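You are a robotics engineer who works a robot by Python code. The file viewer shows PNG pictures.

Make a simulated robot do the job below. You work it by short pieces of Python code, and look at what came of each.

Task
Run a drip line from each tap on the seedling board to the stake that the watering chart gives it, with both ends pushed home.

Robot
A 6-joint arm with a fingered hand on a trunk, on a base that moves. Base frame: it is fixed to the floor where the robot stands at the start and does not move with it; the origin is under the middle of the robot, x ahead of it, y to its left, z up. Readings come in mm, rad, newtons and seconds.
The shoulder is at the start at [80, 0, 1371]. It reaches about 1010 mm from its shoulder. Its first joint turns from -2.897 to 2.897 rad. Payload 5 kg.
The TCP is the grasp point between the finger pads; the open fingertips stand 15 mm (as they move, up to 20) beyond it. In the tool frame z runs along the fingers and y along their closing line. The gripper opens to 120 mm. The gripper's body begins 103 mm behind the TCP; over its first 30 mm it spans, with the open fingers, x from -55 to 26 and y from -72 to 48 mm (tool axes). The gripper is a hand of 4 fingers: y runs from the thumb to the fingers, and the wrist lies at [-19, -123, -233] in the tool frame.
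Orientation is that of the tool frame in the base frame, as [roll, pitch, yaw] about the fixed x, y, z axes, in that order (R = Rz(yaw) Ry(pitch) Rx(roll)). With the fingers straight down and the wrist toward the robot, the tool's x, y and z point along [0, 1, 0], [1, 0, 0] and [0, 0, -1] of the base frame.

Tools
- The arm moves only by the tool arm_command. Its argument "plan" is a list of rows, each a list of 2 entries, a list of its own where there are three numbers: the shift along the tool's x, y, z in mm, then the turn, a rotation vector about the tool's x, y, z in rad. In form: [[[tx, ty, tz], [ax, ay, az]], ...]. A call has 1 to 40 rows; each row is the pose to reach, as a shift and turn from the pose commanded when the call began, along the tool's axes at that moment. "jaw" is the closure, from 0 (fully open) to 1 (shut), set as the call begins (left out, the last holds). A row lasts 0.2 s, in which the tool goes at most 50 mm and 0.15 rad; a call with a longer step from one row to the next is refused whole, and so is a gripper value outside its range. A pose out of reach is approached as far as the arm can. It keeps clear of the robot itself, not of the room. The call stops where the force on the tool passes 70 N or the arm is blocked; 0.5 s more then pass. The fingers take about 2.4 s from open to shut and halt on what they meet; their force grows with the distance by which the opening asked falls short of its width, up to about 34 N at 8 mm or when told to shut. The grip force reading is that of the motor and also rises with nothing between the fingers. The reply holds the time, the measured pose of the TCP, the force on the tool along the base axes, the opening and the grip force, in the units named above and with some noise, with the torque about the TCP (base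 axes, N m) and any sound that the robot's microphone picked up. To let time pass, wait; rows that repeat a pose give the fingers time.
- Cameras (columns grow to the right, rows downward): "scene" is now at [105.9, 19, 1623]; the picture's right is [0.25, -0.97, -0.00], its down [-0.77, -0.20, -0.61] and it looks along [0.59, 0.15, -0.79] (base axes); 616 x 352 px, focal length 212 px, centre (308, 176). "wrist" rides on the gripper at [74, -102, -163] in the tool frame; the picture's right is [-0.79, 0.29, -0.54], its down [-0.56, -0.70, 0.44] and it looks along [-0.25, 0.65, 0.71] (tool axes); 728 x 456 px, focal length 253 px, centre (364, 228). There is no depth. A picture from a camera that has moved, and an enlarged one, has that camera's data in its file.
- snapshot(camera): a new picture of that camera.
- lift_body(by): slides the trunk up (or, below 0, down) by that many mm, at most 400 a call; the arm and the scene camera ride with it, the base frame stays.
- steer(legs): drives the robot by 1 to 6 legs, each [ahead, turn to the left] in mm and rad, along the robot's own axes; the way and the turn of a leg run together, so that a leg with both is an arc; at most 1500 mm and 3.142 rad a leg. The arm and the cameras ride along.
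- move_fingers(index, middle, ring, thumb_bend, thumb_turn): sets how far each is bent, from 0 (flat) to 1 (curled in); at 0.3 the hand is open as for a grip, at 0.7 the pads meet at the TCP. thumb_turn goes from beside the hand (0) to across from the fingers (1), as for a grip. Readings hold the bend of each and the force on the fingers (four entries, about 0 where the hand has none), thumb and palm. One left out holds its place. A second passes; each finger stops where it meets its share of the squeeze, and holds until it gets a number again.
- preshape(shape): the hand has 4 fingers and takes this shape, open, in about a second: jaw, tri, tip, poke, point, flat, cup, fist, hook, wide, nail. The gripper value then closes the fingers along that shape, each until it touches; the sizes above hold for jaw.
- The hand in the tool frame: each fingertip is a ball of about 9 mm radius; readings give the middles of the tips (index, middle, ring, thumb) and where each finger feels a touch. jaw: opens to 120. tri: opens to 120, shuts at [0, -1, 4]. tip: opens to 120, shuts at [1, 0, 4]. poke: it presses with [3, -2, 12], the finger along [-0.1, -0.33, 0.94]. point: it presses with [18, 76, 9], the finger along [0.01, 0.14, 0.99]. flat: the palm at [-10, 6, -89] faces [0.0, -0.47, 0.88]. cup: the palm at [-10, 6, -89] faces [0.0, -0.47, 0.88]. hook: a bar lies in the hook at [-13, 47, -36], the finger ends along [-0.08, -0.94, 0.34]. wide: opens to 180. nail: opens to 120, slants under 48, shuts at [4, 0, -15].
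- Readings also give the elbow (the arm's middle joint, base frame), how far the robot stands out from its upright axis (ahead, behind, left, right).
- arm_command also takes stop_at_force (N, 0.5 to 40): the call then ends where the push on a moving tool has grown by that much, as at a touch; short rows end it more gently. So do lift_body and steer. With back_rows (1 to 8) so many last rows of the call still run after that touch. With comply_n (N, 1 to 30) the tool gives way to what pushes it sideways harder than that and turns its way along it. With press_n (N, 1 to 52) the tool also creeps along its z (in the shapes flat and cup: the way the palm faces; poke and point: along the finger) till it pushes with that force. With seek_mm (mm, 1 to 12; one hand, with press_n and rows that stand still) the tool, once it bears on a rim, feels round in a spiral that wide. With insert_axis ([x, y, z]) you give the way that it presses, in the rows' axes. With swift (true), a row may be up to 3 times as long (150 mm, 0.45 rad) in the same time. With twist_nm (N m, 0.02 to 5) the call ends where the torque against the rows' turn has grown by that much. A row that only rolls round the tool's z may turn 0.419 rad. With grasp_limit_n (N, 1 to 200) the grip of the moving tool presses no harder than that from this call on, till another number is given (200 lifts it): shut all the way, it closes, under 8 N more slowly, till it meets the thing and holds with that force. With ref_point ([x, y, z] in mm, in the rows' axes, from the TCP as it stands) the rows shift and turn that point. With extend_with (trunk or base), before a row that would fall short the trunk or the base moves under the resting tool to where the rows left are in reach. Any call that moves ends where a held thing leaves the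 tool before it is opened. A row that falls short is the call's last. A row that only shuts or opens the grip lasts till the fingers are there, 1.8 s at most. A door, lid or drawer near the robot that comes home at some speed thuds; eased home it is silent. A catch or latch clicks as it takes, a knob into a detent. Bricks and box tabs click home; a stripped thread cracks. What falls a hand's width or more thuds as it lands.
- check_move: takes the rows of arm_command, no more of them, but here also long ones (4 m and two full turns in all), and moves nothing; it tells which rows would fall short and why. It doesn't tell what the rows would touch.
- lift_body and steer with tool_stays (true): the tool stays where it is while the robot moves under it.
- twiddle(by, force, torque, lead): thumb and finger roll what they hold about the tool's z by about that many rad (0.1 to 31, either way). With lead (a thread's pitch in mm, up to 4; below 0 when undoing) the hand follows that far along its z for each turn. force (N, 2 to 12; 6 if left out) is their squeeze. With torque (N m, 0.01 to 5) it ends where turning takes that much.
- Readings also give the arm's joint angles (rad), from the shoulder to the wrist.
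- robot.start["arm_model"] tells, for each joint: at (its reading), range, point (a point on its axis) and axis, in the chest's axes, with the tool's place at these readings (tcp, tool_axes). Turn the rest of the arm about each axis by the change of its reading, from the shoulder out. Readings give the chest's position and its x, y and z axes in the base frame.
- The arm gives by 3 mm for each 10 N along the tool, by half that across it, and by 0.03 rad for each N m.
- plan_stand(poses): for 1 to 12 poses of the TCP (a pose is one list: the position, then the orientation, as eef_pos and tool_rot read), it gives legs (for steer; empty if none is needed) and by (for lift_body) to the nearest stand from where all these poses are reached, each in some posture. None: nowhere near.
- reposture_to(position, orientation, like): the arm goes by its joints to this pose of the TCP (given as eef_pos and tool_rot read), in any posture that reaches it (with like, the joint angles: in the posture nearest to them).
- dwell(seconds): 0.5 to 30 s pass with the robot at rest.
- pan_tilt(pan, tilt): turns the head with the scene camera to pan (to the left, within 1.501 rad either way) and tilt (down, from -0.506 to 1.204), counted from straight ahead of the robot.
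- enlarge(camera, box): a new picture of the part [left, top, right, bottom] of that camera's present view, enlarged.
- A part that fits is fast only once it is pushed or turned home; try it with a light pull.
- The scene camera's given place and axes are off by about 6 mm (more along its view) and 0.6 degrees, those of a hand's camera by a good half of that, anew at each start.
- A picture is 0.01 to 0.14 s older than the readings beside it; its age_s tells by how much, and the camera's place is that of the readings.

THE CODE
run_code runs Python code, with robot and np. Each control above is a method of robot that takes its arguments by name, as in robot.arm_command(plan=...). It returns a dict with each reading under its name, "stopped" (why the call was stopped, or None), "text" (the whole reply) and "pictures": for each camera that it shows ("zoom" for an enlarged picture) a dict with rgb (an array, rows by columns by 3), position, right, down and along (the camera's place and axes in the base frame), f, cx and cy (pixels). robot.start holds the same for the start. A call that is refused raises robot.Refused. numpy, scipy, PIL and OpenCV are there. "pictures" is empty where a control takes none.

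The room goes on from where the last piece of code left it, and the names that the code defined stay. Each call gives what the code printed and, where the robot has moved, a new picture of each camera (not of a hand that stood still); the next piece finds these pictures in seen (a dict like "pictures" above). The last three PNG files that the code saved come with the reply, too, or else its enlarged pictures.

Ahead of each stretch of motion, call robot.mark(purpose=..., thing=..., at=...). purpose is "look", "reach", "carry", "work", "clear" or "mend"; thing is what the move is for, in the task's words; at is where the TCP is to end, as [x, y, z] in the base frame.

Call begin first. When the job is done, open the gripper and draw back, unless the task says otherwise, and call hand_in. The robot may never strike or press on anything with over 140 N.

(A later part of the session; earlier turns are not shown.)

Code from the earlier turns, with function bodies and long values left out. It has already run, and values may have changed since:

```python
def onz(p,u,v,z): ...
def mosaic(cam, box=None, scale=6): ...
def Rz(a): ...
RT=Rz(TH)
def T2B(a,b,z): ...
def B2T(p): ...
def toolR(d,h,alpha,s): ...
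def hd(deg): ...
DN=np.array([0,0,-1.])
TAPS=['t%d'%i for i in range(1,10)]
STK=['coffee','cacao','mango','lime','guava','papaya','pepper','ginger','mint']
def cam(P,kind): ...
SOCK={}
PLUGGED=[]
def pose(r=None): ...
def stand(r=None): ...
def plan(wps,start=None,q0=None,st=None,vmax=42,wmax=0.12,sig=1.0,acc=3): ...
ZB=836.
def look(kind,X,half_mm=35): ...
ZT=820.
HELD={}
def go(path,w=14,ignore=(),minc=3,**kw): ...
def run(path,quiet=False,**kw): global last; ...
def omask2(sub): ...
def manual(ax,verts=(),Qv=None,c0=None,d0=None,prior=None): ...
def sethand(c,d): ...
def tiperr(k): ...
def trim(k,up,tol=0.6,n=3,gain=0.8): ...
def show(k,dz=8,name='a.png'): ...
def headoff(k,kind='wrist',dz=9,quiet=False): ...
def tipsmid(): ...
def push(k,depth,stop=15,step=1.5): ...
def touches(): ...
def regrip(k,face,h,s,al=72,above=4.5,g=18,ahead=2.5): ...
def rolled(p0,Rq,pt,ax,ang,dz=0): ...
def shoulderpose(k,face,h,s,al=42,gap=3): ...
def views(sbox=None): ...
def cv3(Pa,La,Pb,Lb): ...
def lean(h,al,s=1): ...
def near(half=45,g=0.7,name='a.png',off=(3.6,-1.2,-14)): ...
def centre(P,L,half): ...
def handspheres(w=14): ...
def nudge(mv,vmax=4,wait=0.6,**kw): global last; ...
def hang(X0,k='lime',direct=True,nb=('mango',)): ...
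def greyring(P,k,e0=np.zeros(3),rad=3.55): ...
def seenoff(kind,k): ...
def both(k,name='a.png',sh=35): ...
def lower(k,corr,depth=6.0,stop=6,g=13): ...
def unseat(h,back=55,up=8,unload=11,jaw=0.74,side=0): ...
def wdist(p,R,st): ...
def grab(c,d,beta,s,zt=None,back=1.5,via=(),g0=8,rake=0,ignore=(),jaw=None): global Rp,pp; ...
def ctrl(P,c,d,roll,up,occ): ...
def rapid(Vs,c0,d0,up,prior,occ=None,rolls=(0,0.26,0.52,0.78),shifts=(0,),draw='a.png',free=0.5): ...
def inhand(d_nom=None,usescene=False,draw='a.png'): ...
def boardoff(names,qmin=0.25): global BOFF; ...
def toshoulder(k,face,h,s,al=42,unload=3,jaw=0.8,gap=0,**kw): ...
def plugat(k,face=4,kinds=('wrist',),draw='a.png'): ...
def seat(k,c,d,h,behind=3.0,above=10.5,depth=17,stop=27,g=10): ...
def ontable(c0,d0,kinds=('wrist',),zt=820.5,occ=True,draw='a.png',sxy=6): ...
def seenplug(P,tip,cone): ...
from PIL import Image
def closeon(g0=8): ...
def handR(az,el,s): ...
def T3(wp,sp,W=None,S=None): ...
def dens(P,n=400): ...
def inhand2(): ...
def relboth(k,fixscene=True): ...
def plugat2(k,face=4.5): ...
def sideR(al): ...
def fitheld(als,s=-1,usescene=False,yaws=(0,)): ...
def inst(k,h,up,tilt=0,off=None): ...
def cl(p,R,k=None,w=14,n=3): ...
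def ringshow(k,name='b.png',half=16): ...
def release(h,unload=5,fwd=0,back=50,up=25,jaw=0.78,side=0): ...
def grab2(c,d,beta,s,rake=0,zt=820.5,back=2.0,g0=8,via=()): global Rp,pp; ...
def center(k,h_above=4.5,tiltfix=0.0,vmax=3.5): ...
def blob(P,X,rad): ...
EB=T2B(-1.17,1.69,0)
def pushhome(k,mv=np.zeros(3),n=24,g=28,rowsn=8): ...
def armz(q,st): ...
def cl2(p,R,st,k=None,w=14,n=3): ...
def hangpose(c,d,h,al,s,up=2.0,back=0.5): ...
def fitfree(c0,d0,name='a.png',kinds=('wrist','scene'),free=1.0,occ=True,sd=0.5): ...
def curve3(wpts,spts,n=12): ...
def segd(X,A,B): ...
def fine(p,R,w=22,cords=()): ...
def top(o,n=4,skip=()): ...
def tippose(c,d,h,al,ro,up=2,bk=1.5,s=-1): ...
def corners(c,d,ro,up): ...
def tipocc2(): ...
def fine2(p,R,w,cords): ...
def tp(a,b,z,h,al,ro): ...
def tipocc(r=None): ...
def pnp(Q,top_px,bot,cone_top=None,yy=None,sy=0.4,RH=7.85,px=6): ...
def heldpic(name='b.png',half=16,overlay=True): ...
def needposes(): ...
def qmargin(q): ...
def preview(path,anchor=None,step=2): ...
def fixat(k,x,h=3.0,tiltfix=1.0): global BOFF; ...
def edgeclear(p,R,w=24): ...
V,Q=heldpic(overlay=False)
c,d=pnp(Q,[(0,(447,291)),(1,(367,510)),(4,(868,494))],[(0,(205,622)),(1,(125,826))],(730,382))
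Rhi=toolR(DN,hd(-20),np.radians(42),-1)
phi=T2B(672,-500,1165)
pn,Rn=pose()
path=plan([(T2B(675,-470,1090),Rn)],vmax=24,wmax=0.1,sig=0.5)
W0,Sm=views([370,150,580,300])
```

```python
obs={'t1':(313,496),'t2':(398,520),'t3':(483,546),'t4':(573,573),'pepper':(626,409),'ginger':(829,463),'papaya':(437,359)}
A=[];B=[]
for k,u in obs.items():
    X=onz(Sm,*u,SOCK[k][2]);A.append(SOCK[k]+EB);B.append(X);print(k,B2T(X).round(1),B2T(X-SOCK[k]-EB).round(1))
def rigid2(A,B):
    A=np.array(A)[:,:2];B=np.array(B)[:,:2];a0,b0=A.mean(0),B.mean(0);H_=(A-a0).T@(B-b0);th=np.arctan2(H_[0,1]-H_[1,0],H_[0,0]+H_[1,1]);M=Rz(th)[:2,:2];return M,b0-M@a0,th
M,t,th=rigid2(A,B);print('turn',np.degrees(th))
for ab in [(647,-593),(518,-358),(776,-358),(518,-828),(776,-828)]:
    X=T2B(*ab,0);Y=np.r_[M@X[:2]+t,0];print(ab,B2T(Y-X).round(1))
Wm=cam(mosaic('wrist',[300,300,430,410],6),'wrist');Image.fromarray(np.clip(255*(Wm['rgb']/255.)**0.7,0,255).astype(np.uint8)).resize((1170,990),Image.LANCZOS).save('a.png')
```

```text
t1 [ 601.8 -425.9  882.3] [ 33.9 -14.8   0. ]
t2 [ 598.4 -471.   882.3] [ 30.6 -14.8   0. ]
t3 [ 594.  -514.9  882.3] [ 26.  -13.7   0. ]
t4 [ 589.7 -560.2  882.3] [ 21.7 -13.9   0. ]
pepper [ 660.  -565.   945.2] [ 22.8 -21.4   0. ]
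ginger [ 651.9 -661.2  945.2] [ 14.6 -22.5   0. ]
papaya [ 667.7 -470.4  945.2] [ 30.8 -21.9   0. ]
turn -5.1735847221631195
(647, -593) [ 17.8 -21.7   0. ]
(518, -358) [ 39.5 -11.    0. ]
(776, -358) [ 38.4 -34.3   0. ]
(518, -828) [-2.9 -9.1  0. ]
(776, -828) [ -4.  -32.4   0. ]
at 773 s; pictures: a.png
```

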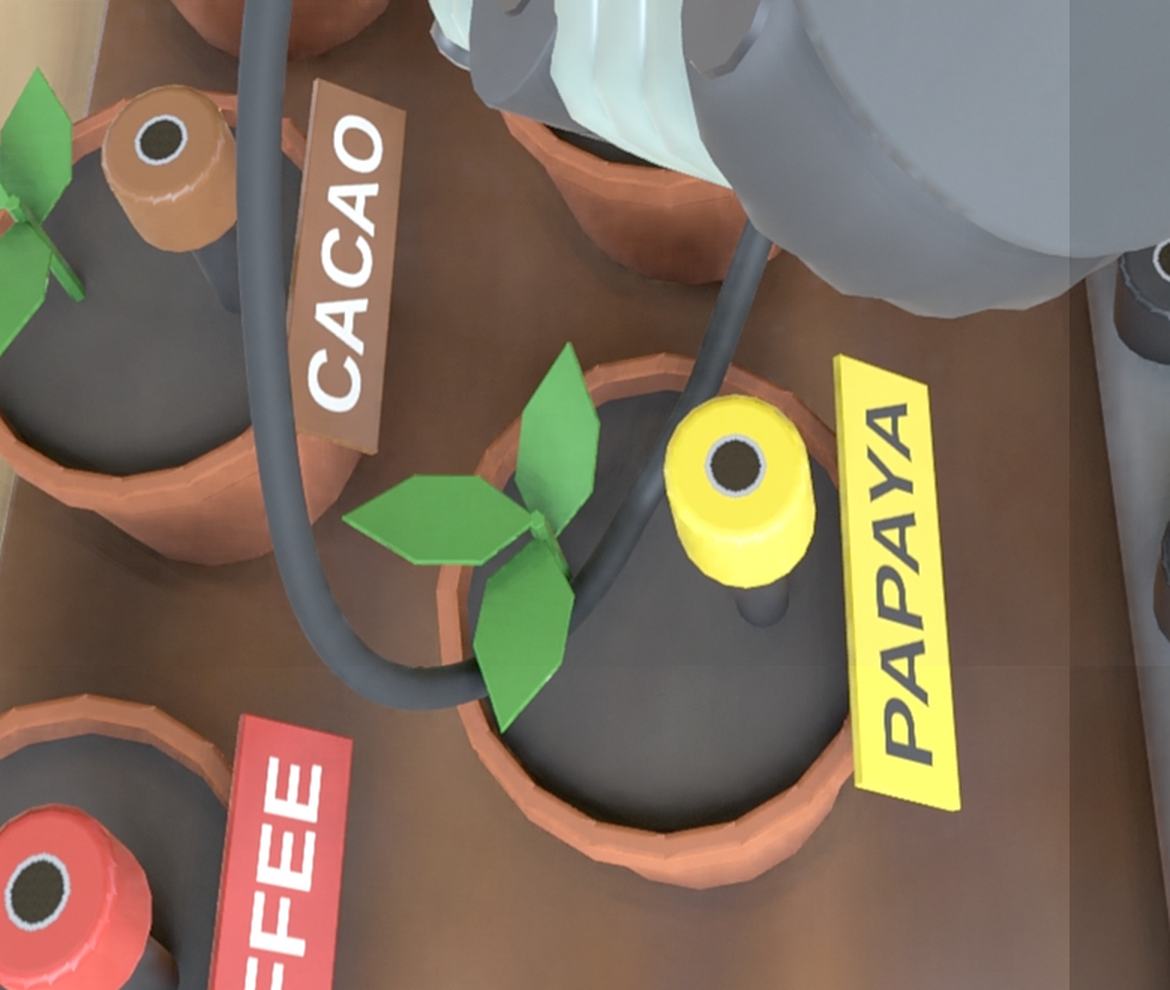

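```python
SOCK0={k:v.copy() for k,v in SOCK.items()};EB0=EB.copy()
for k in SOCK: SOCK[k]=np.r_[M@(SOCK0[k]+EB0)[:2]+t,SOCK0[k][2]]
EB=np.zeros(3);BOFF=EB.copy();BM=(M.copy(),t.copy(),th)
def toboard(X):
    M_,t_,_=BM;Y=X.copy();Y[:,:2]=(X[:,:2]-t_)@M_;return Y-EB0
def obstacles(X,r):
    T=X@RT;a,b,z=T.T;out={}
    def box(a0,a1,b0,b1,z0,z1):
        q=np.stack([np.maximum(a0-a,a-a1),np.maximum(b0-b,b-b1),np.maximum(z0-z,z-z1)],1)
        return np.linalg.norm(np.maximum(q,0),axis=1)+np.minimum(q.max(1),0)-r
    def cyl(c,R,z1,z0=0):
        q=np.stack([np.hypot(a-c[0],b-c[1])-R,np.maximum(z-z1,z0-z)],1);return np.linalg.norm(np.maximum(q,0),axis=1)+np.minimum(q.max(1),0)-r
    out['table']=box(480,1260,-980,505,0,ZT);out['shirt']=box(985,1240,190,470,0,866)
    s=np.clip((z-ZT)/265,0,1);out['chart']=box(873+150*s,1100,-567,-143,0,1088)
    a,b,z=(toboard(X)@RT).T
    out['board']=box(518,776,-828,-358,0,ZB);out['pipe']=box(557,581,-805,-362,0,862)
    for k in TAPS+STK:
        c=B2T(SOCK0[k]);v=cyl(c,10.3 if k in STK else 9.3,c[2])
        if k in PLUGGED: v=np.minimum(v,np.minimum(cyl(c,8.0,c[2]+22),cyl(c,4.5,c[2]+32)))
        out[k]=v
        if k in STK:
            u=np.clip(((a-(c[0]-26))*16+(z-894.5)*10)/356,0,1);db=np.maximum(np.abs(b-c[1])-28,0)
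            out['pot '+k]=np.minimum(cyl(c+[14,0,0],36,893),np.sqrt((a-(c[0]-26)-16*u)**2+(z-894.5-10*u)**2+db**2)-0.8-r);out['leaf '+k]=cyl(c+[34,0,0],22,938)
    return {k:v.min() for k,v in out.items()}
print({k:B2T(v).round() for k,v in SOCK.items()})
R1=toolR(DN,hd(5),np.radians(36),-1);p1=T2B(615,-395,1055)
path=plan([(T2B(660,-410,1068),None),(p1,R1,'j')],vmax=22,wmax=0.09,sig=0.8)
preview(path,T2B(682,-472,905))
go(path,w=14);touches()
W0,Sm=views([370,150,580,300])
```

```text
{'t1': array([ 602., -426.,  882.]), 't2': array([ 598., -471.,  882.]), 't3': array([ 594., -516.,  882.]), 't4': array([ 590., -561.,  882.]), 't5': array([ 586., -606.,  882.]), 't6': array([ 582., -651.,  882.]), 't7': array([ 578., -696.,  882.]), 't8': array([ 574., -741.,  882.]), 't9': array([ 570., -785.,  882.]), 'coffee': array([ 757., -430.,  945.]), 'cacao': array([ 748., -525.,  945.]), 'mango': array([ 740., -619.,  945.]), 'lime': array([ 732., -714.,  945.]), 'guava': array([ 723., -809.,  945.]), 'papaya': array([ 668., -470.,  945.]), 'pepper': array([ 659., -565.,  945.]), 'ginger': array([ 651., -659.,  945.]), 'mint': array([ 643., -754.,  945.])}
[ 669. -469. 1092.] wrist [ 548. -299. 1253.] low 1079 chord 195 barb [-14. -61.] [ 0.43  0.42  2.28 -0.59 -1.86  1.28]
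[ 665. -441. 1080.] wrist [ 526. -290. 1247.] low 1068 chord 187 barb [ -5. -62.] [ 0.43  0.37  2.35 -0.49 -1.87  1.2 ]
[ 650. -410. 1066.] wrist [ 496. -284. 1240.] low 1054 chord 184 barb [  4. -65.] [ 0.45  0.31  2.43 -0.36 -1.89  1.09]
[ 621. -397. 1057.] wrist [ 459. -285. 1233.] low 1044 chord 187 barb [ 10. -66.] [ 0.52  0.24  2.52 -0.25 -1.9   1.01]
[ 615. -395. 1055.] wrist [ 452. -286. 1232.] low 1042 chord 189 barb [ 11. -66.] [ 0.53  0.23  2.53 -0.23 -1.91  0.99]
rows 8 ikerr 0.0 margin 0.03 dq 0.07 min|j6| 1.86 wd 388 qend [ 0.53  0.23  2.53 -0.23 -1.91  0.99] [('papaya', (114, 4)), ('table', (117, 0)), ('leaf papaya', (124, 4)), ('coffee', (141, 3))]
t 774.7 T [ 613.96 -393.67 1055.54] F [0.1, 1.0, 0.3] Tq [-0.02, -0.02, 0.0] w 10.2 gf 20.6 ff [18.0, 0.0, 0.0, 0.0, 18.0, 0.0] tips [2.7, 11.8, 3.5] [-3.1, -13.1, 2.1] q [0.536, 0.23, 0.0, 2.536, -0.216, -1.915, 0.984] stop: None
   > touch: [[1.7, 7.7, 4.3], -, -, [-1.9, -6.1, 3.0]]
   > joints allow a turn about the tool's z of: [0.0, -2.443]
   miss [-1.04  1.33  0.54] [0.1  0.2  0.14]
   touch offsets [-1.  -4.1  0.8] [1.2 7.  0.9]
at 775 s; pictures: scene, wrist, w.png, s.png
```

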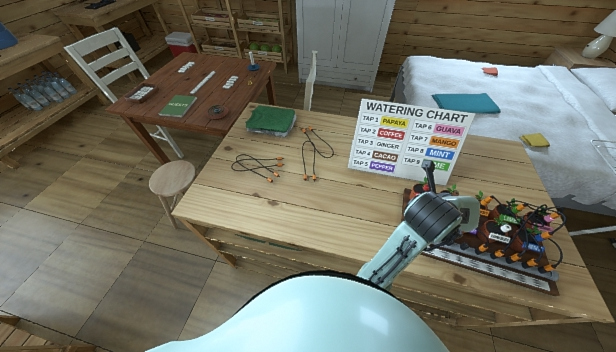

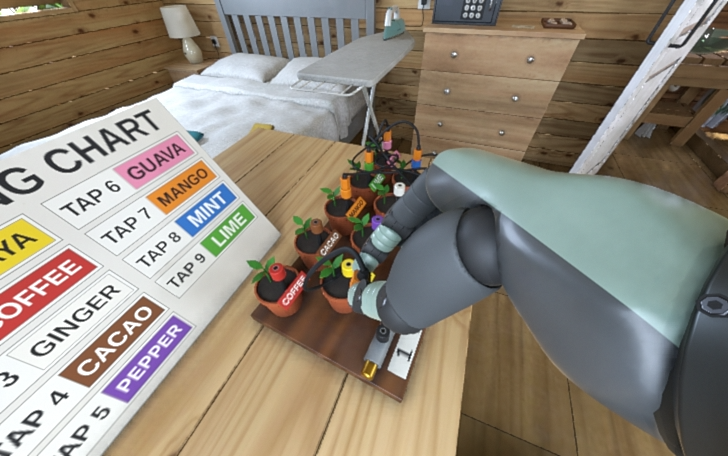

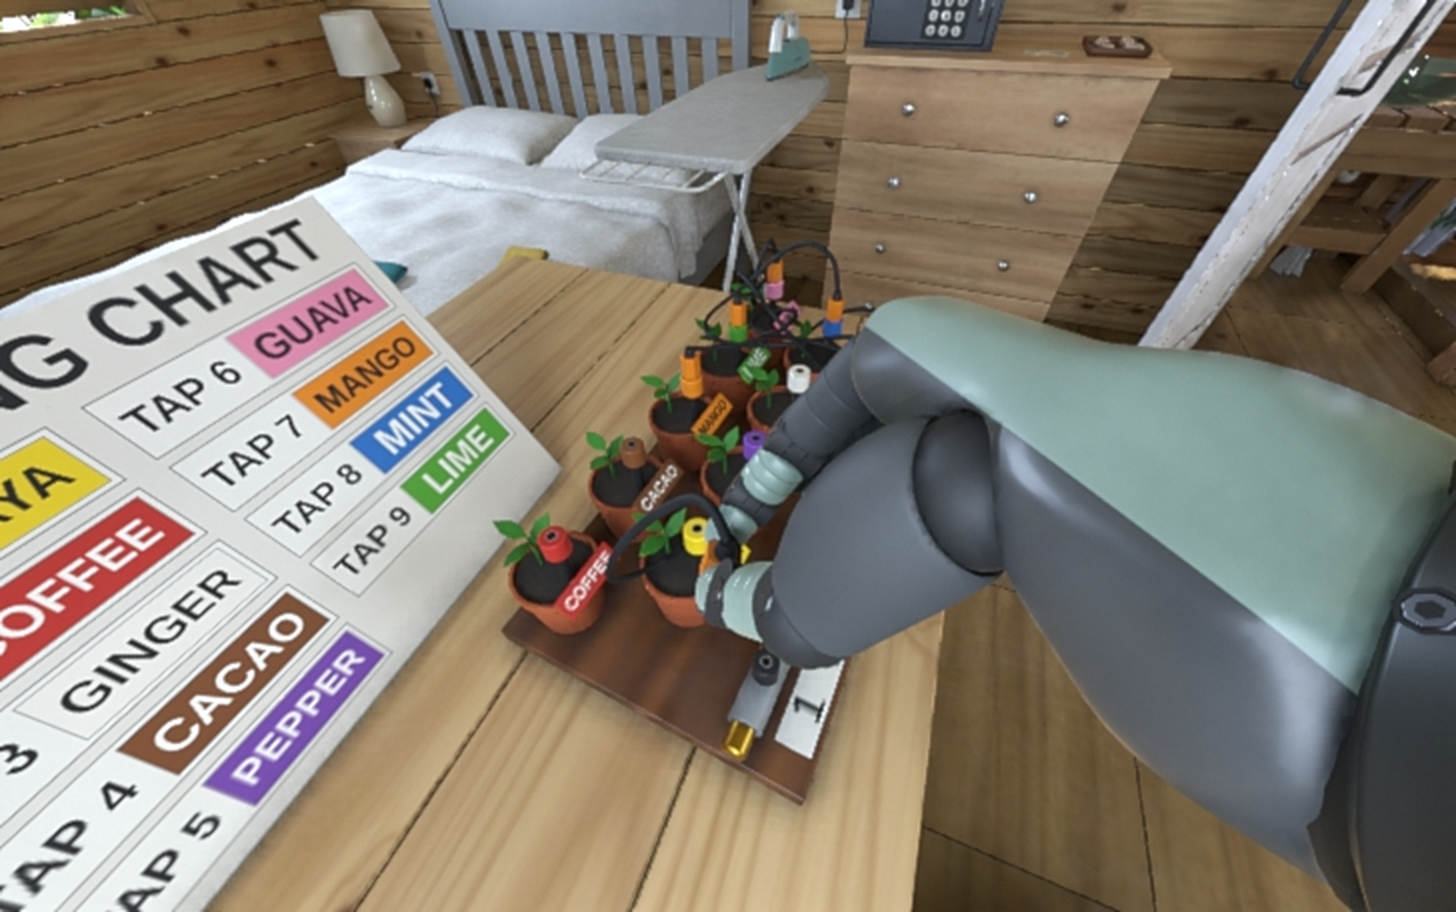

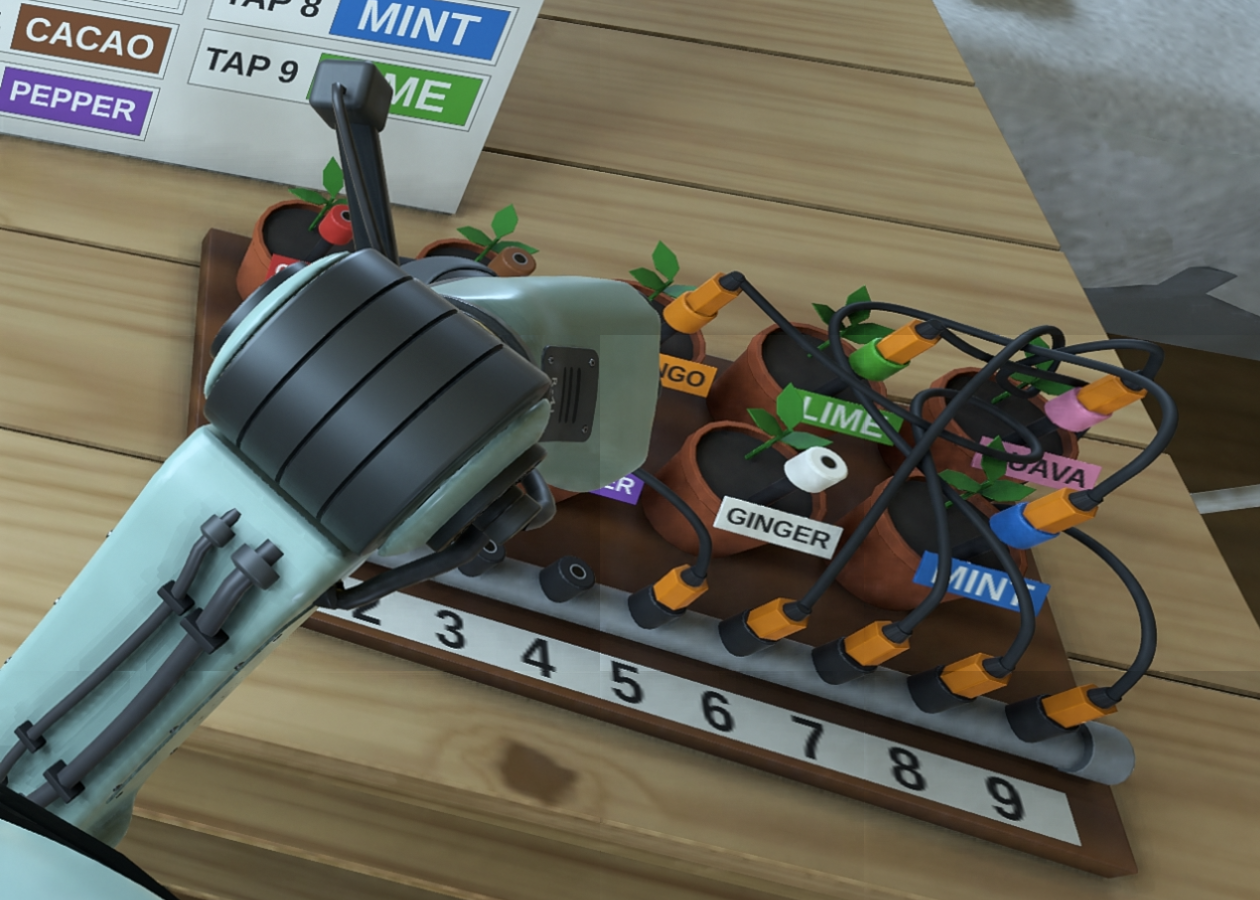

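```python
def wz(box,name='a.png',sz=1100):
    global Wm
    Wm=cam(mosaic('wrist',box,6),'wrist');h,w=Wm['rgb'].shape[:2];s=sz/max(h,w);Image.fromarray(np.clip(255*(Wm['rgb']/255.)**0.7,0,255).astype(np.uint8)).resize((int(w*s),int(h*s)),Image.LANCZOS).save(name);return s
wz([290,220,390,320])
```

```text
at 775 s; pictures: a.png
```

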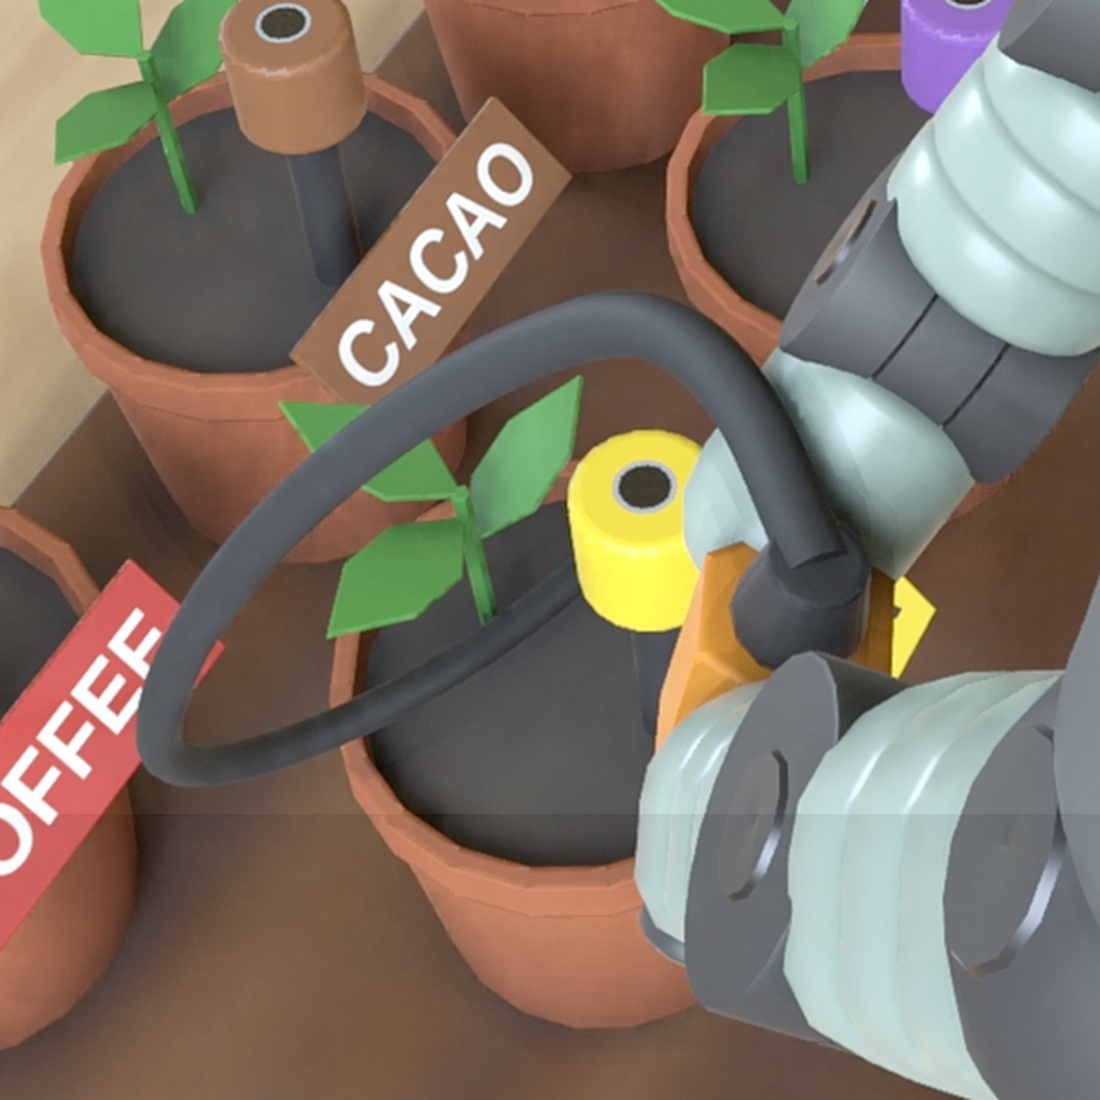

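```python
R2=toolR(DN,hd(-2),np.radians(50),-1);p2=T2B(648,-452,1195)
path=plan([(T2B(632,-415,1110),None),(p2,R2,'j')],vmax=14,wmax=0.05,sig=0.8)
preview(path,SOCK['t5']+[0,0,30],step=3)
go(path,w=14,stop_at_force=3.5);touches()
W0,Sm=views([370,150,580,300])
```

```text
[ 615. -395. 1059.] wrist [ 452. -286. 1236.] low 1047 chord 262 barb [ 11. -66.] [ 0.53  0.24  2.54 -0.22 -1.92  0.99]
[ 625. -407. 1090.] wrist [ 455. -294. 1257.] low 1077 chord 273 barb [  8. -63.] [ 0.55  0.31  2.53 -0.21 -1.94  1.02]
[ 635. -421. 1125.] wrist [ 457. -303. 1280.] low 1112 chord 290 barb [  6. -59.] [ 0.57  0.39  2.52 -0.2  -1.97  1.05]
[ 641. -437. 1160.] wrist [ 459. -312. 1304.] low 1148 chord 310 barb [  3. -56.] [ 0.59  0.48  2.51 -0.19 -1.99  1.09]
[ 647. -450. 1191.] wrist [ 461. -321. 1327.] low 1179 chord 330 barb [  2. -53.] [ 0.61  0.55  2.49 -0.18 -2.01  1.12]
[ 648. -452. 1195.] wrist [ 461. -322. 1330.] low 1183 chord 333 barb [  2. -52.] [ 0.61  0.56  2.49 -0.18 -2.01  1.12]
rows 14 ikerr 5.3 margin 0.00 dq 0.03 min|j6| 1.92 wd 320 qend [ 0.61  0.56  2.49 -0.18 -2.01  1.12] [('papaya', (120, 0)), ('table', (125, 7)), ('leaf papaya', (134, 0)), ('pot papaya', (150, 0))]
NOT RUN every row is in reach
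Traceback (most recent call last):
  File "code374", line 4, in <module>
    go(path,w=14,stop_at_force=3.5);touches()
    ~~^^^^^^^^^^^^^^^^^^^^^^^^^^^^^
  File "code33", line 6, in go
    print('NOT RUN',txt.split('\n')[0]);raise RuntimeError('path')
                                        ^^^^^^^^^^^^^^^^^^^^^^^^^^
RuntimeError: path
at 775 s; pictures: scene, wrist
```

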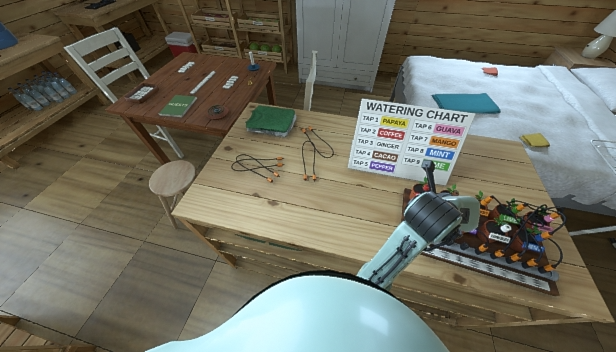

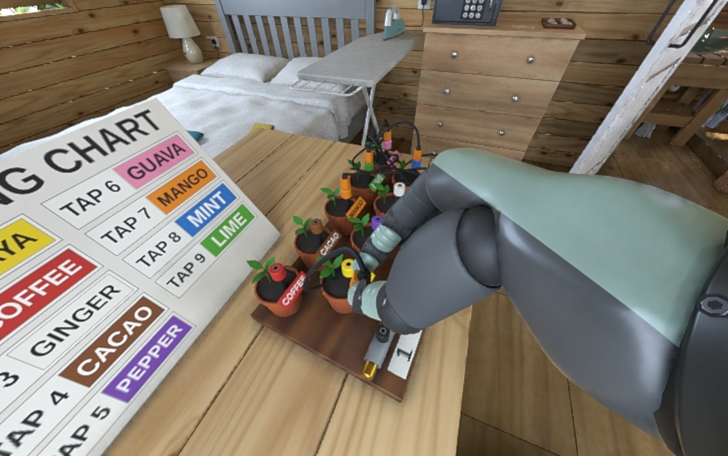

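```python
R2=toolR(DN,hd(-4),np.radians(55),-1);p2=T2B(648,-455,1185)
path=plan([(T2B(632,-415,1110),None),(p2,R2,'j')],vmax=14,wmax=0.05,sig=0.8)
go(path,w=14,stop_at_force=3.5);touches()
W0,Sm=views([370,150,580,300])
```

```text
rows 13 ikerr 0.0 margin 0.02 dq 0.02 min|j6| 1.89 wd 312 qend [ 0.61  0.47  2.51 -0.18 -1.89  1.2 ] [('papaya', (120, 0)), ('table', (127, 9)), ('leaf papaya', (135, 0)), ('pot papaya', (150, 0))]
t 781.1 T [ 648.75 -452.9  1186.36] F [0.4, 0.1, 0.2] Tq [0.01, 0.01, 0.02] w 10.2 gf 20.0 ff [17.9, 0.0, 0.0, 0.1, 18.0, 0.0] tips [2.7, 11.8, 3.5] [-3.1, -13.1, 2.1] q [0.609, 0.475, 0.0, 2.51, -0.183, -1.892, 1.204] stop: None
   > touch: [[3.2, 7.7, 4.2], -, -, [-2.0, -5.4, 3.7]]
   > joints allow a turn about the tool's z of: [0.0, -2.967]
   miss [0.75 2.1  1.36] [-0.05 -0.06 -0.18]
   touch offsets [ 0.5 -4.1  0.7] [1.1 7.7 1.6]
at 784 s; pictures: scene, wrist, w.png, s.png
```

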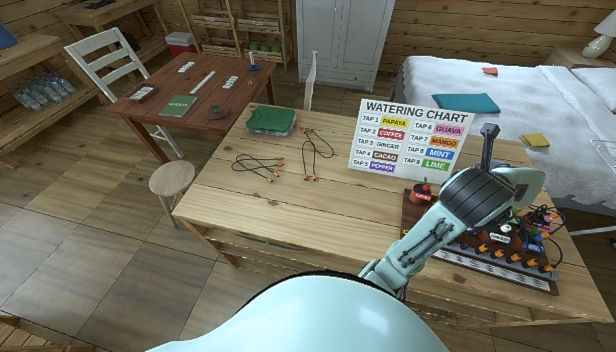

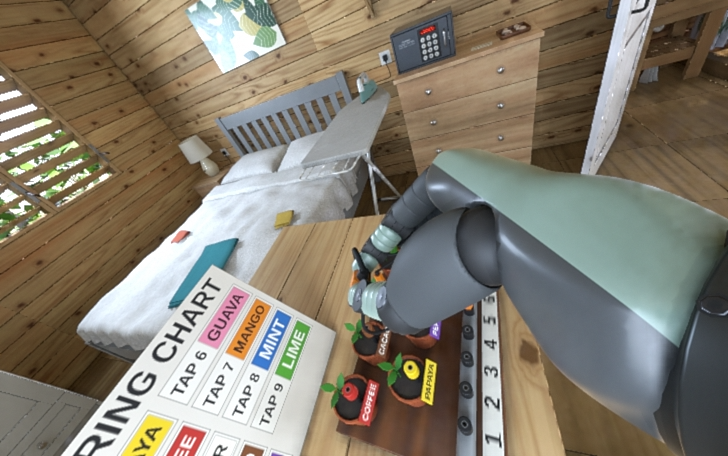

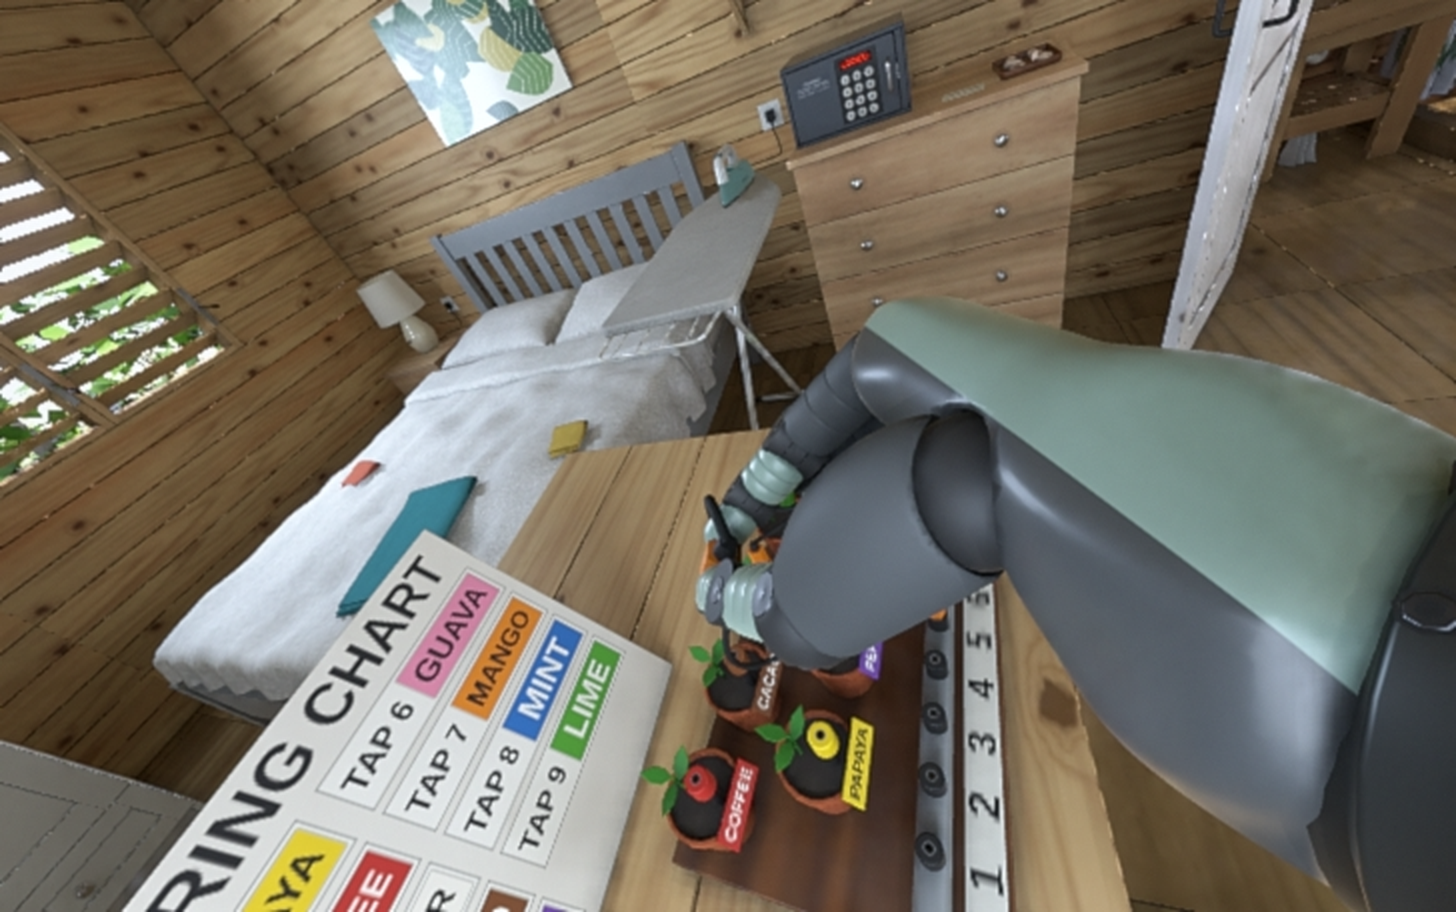

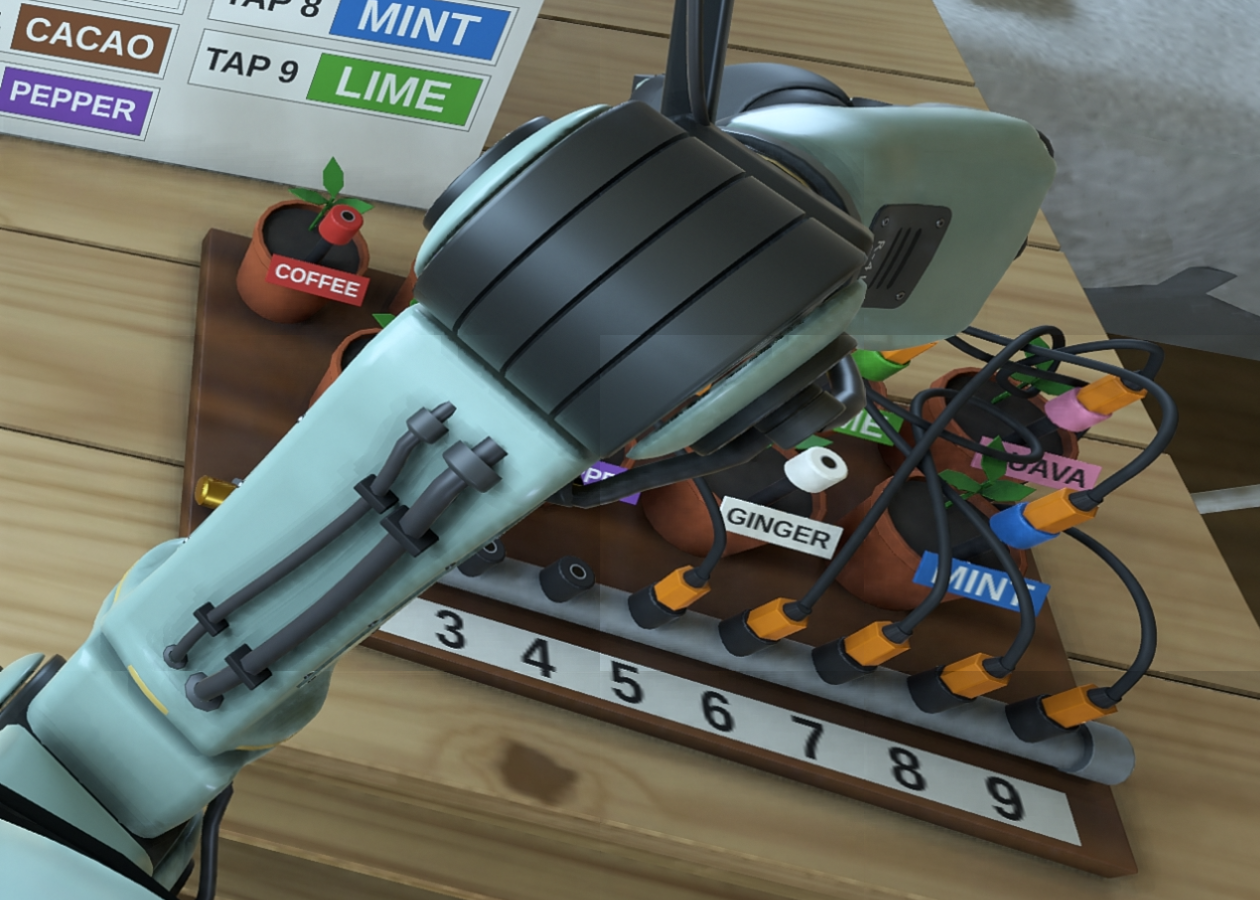

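```python
H=-20
pe,Re=inst('pepper',H,9+30,0)
robot.mark(purpose='carry',thing='drip line end to the pepper stake',at=pe.round().tolist())
path=plan([(T2B(645,-570,1150),None),(T2B(645,-590,1060),None),(pe,Re,'j')],vmax=24,wmax=0.08,sig=1.2)
preview(path,SOCK['t5']+[0,0,30],step=3)
go(path+[path[-1]],w=14);touches()
W0,Sm=views([370,150,580,300]);V,Q=heldpic()
```

```text
[ 649. -460. 1184.] wrist [ 459. -320. 1304.] low 1168 chord 319 barb [ -2. -48.] [ 0.61  0.48  2.5  -0.2  -1.89  1.2 ]
[ 647. -516. 1166.] wrist [ 486. -361. 1308.] low 1154 chord 282 barb [ -7. -55.] [ 0.66  0.53  2.36 -0.27 -1.89  1.13]
[ 645. -569. 1131.] wrist [ 524. -408. 1301.] low 1117 chord 236 barb [-12. -66.] [ 0.69  0.59  2.17 -0.37 -1.88  1.04]
[ 647. -583. 1067.] wrist [ 566. -430. 1266.] low 1053 chord 175 barb [-12. -78.] [ 0.67  0.58  2.   -0.46 -1.87  0.96]
[ 657. -567. 1012.] wrist [ 607. -424. 1228.] low 998 chord 135 barb [ -9. -89.] [ 0.61  0.56  1.88 -0.54 -1.86  0.89]
[ 659. -564. 1005.] wrist [ 612. -422. 1223.] low 991 chord 132 barb [119. -90.] [ 0.6   0.55  1.87 -0.55 -1.86  0.88]
rows 15 ikerr 0.0 margin 0.07 dq 0.06 min|j6| 1.86 wd 509 qend [ 0.6   0.55  1.87 -0.55 -1.86  0.88] [('pepper', (46, 13)), ('leaf pepper', (55, 14)), ('papaya', (76, 13)), ('leaf papaya', (79, 13))]
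t 787.3 T [ 659.86 -565.49 1004.55] F [0.6, 0.0, 0.3] Tq [0.02, -0.03, -0.04] w 10.2 gf 20.2 ff [17.9, 0.1, 0.0, 0.0, 17.9, 0.1] tips [2.7, 11.8, 3.5] [-3.3, -11.8, 2.2] q [0.604, 0.559, 0.0, 1.862, -0.543, -1.861, 0.883] stop: None
   > touch: [[1.3, 8.6, 3.0], -, -, [-2.7, -6.0, 3.9]]
   > joints allow a turn about the tool's z of: [0.349, -2.443]
   miss [ 1.26 -1.72 -0.47] [0.11 0.01 0.01]
   touch offsets [-1.4 -3.2 -0.5] [0.6 5.8 1.7]
at 787 s; pictures: scene, wrist, w.png, s.png, b.png
```

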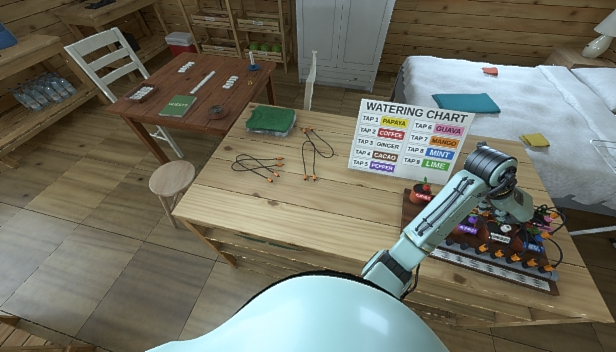

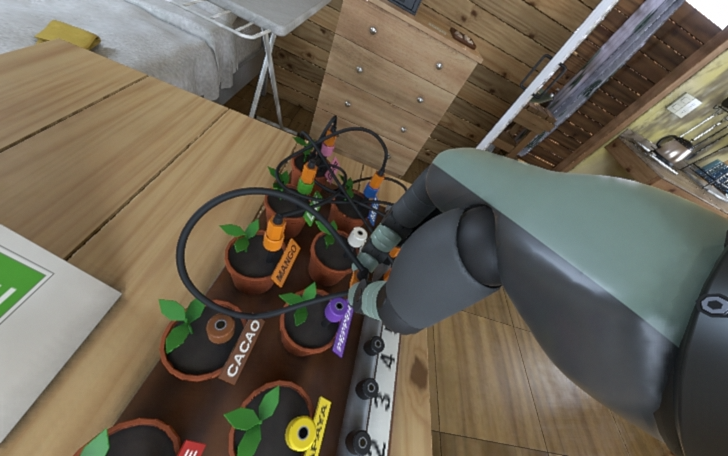

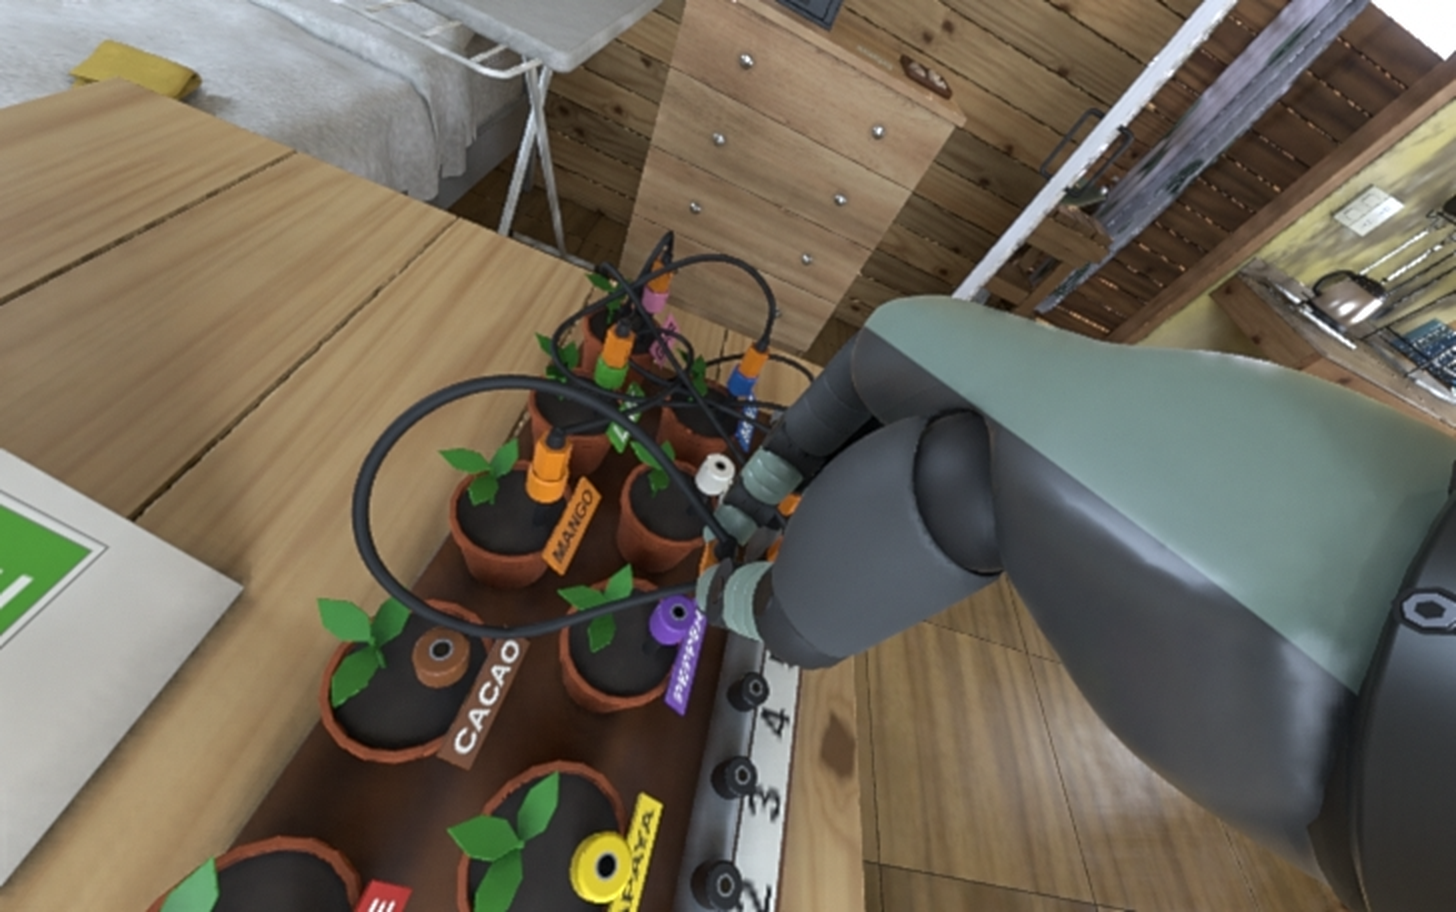

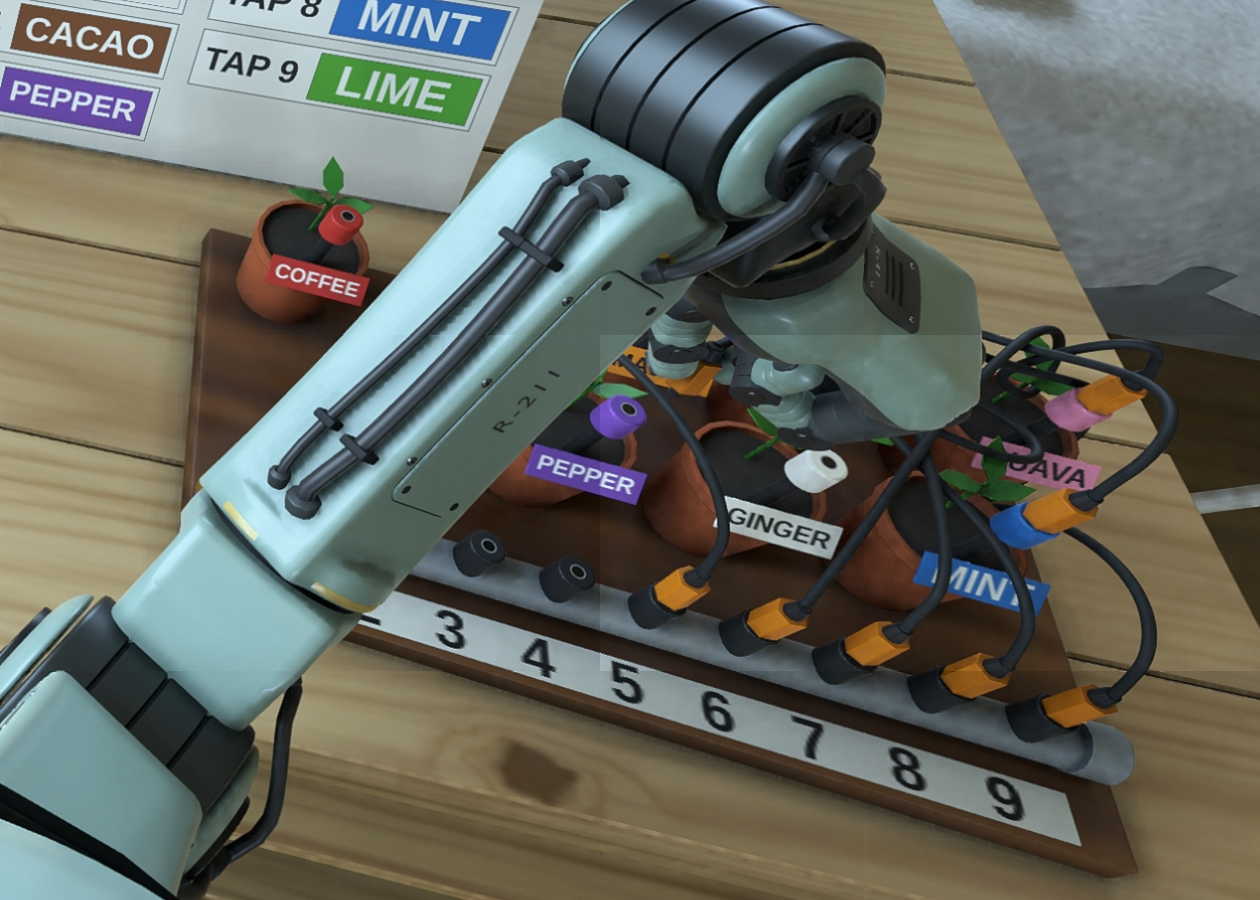

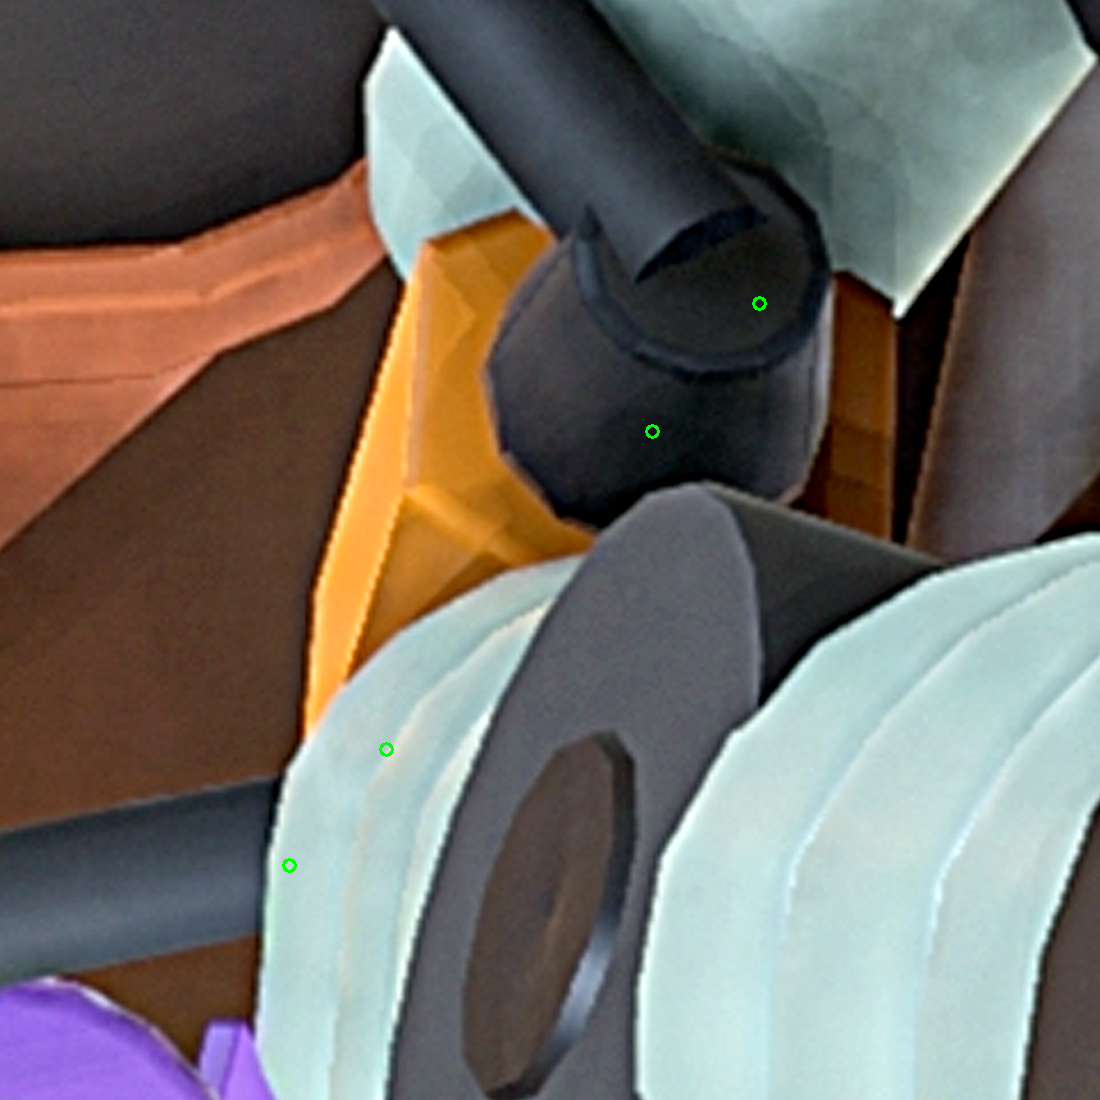

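```python
c,d=pnp(Q,[(0,(424,241)),(1,(404,489)),(4,(897,315))],[(0,(314,597))],(700,258));HELD.update(c=c,d=d)
for k in ('pepper','cacao','papaya','t4','t3'):
    e=greyring(look('wrist',SOCK[k],25),k,EB);print(k,B2T(e[0]),round(e[1],2),round(e[2],2))
e=ringshow('pepper')
```

```text
cost 0.6 c [-2.33  0.89  7.94] rel [-2.03  0.89  5.09] alpha -23.4 yaw 0.4 tip [-10.28   1.02  26.28] resid px [[2.0, 1.0], [-4.0, -0.0], [-3.0, -2.0], [1.0, 0.0], [4.0, 1.0]]
pepper [ 0.7  -1.23  0.  ] 1.0 3.22
cacao [ 1.02 -0.76  0.  ] 1.0 3.25
papaya [ 0.4  -0.78  0.  ] 1.0 3.26
t4 [ 0.63 -1.18  0.  ] 1.0 3.22
t3 [ 0.42 -1.04  0.  ] 1.0 3.24
ring [ 0.71 -1.24  0.  ] 1.0 3.22
at 787 s; pictures: b.png
```

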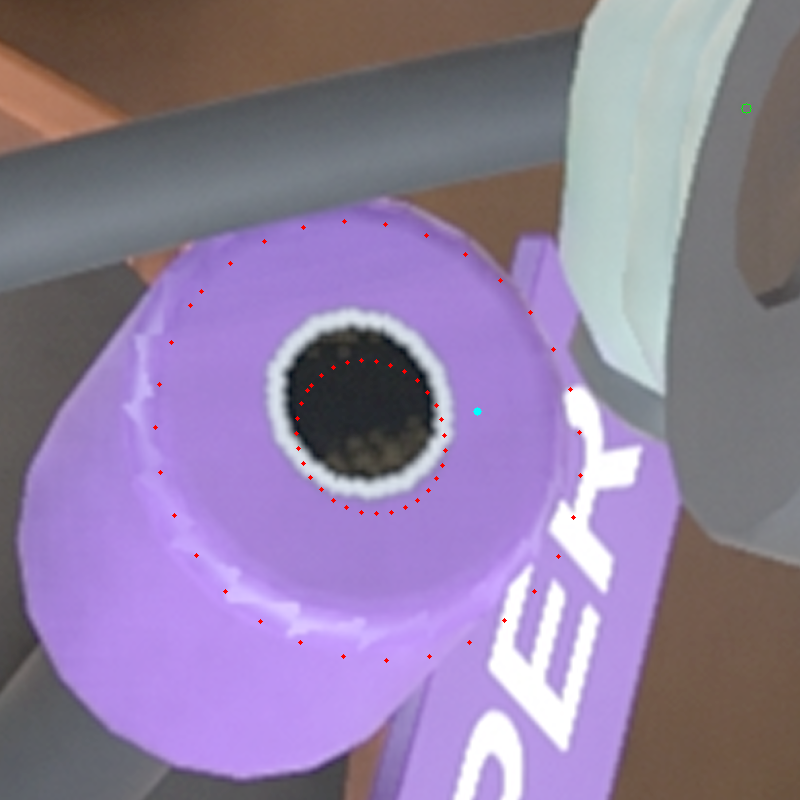

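```python
BOFF=T2B(0.7,-1.2,0)-T2B(0,0,0)
robot.mark(purpose='work',thing='drip line end into the pepper stake',at=(SOCK['pepper']+[0,0,16]).round().tolist())
center('pepper',4.5,1.0,vmax=6);touches()
V,Q=heldpic()
for k in ('cacao','papaya','t4'):
    e=greyring(look('wrist',SOCK[k],25),k,BOFF);print(k,B2T(e[0]),round(e[1],2),round(e[2],2))
```

```text
tiperr [-1.56 -0.24  4.39] [0.1, -0.9, -0.2]
   touch offsets [-0.5 -3.6  0.7] [1.6 5.  0.4]
cacao [0.01 0.39 0.  ] 1.0 3.24
papaya [-0.51  0.01  0.  ] 1.0 3.25
t4 [-0.05 -0.41  0.  ] 0.85 3.21
at 790 s; pictures: scene, wrist, b.png
```

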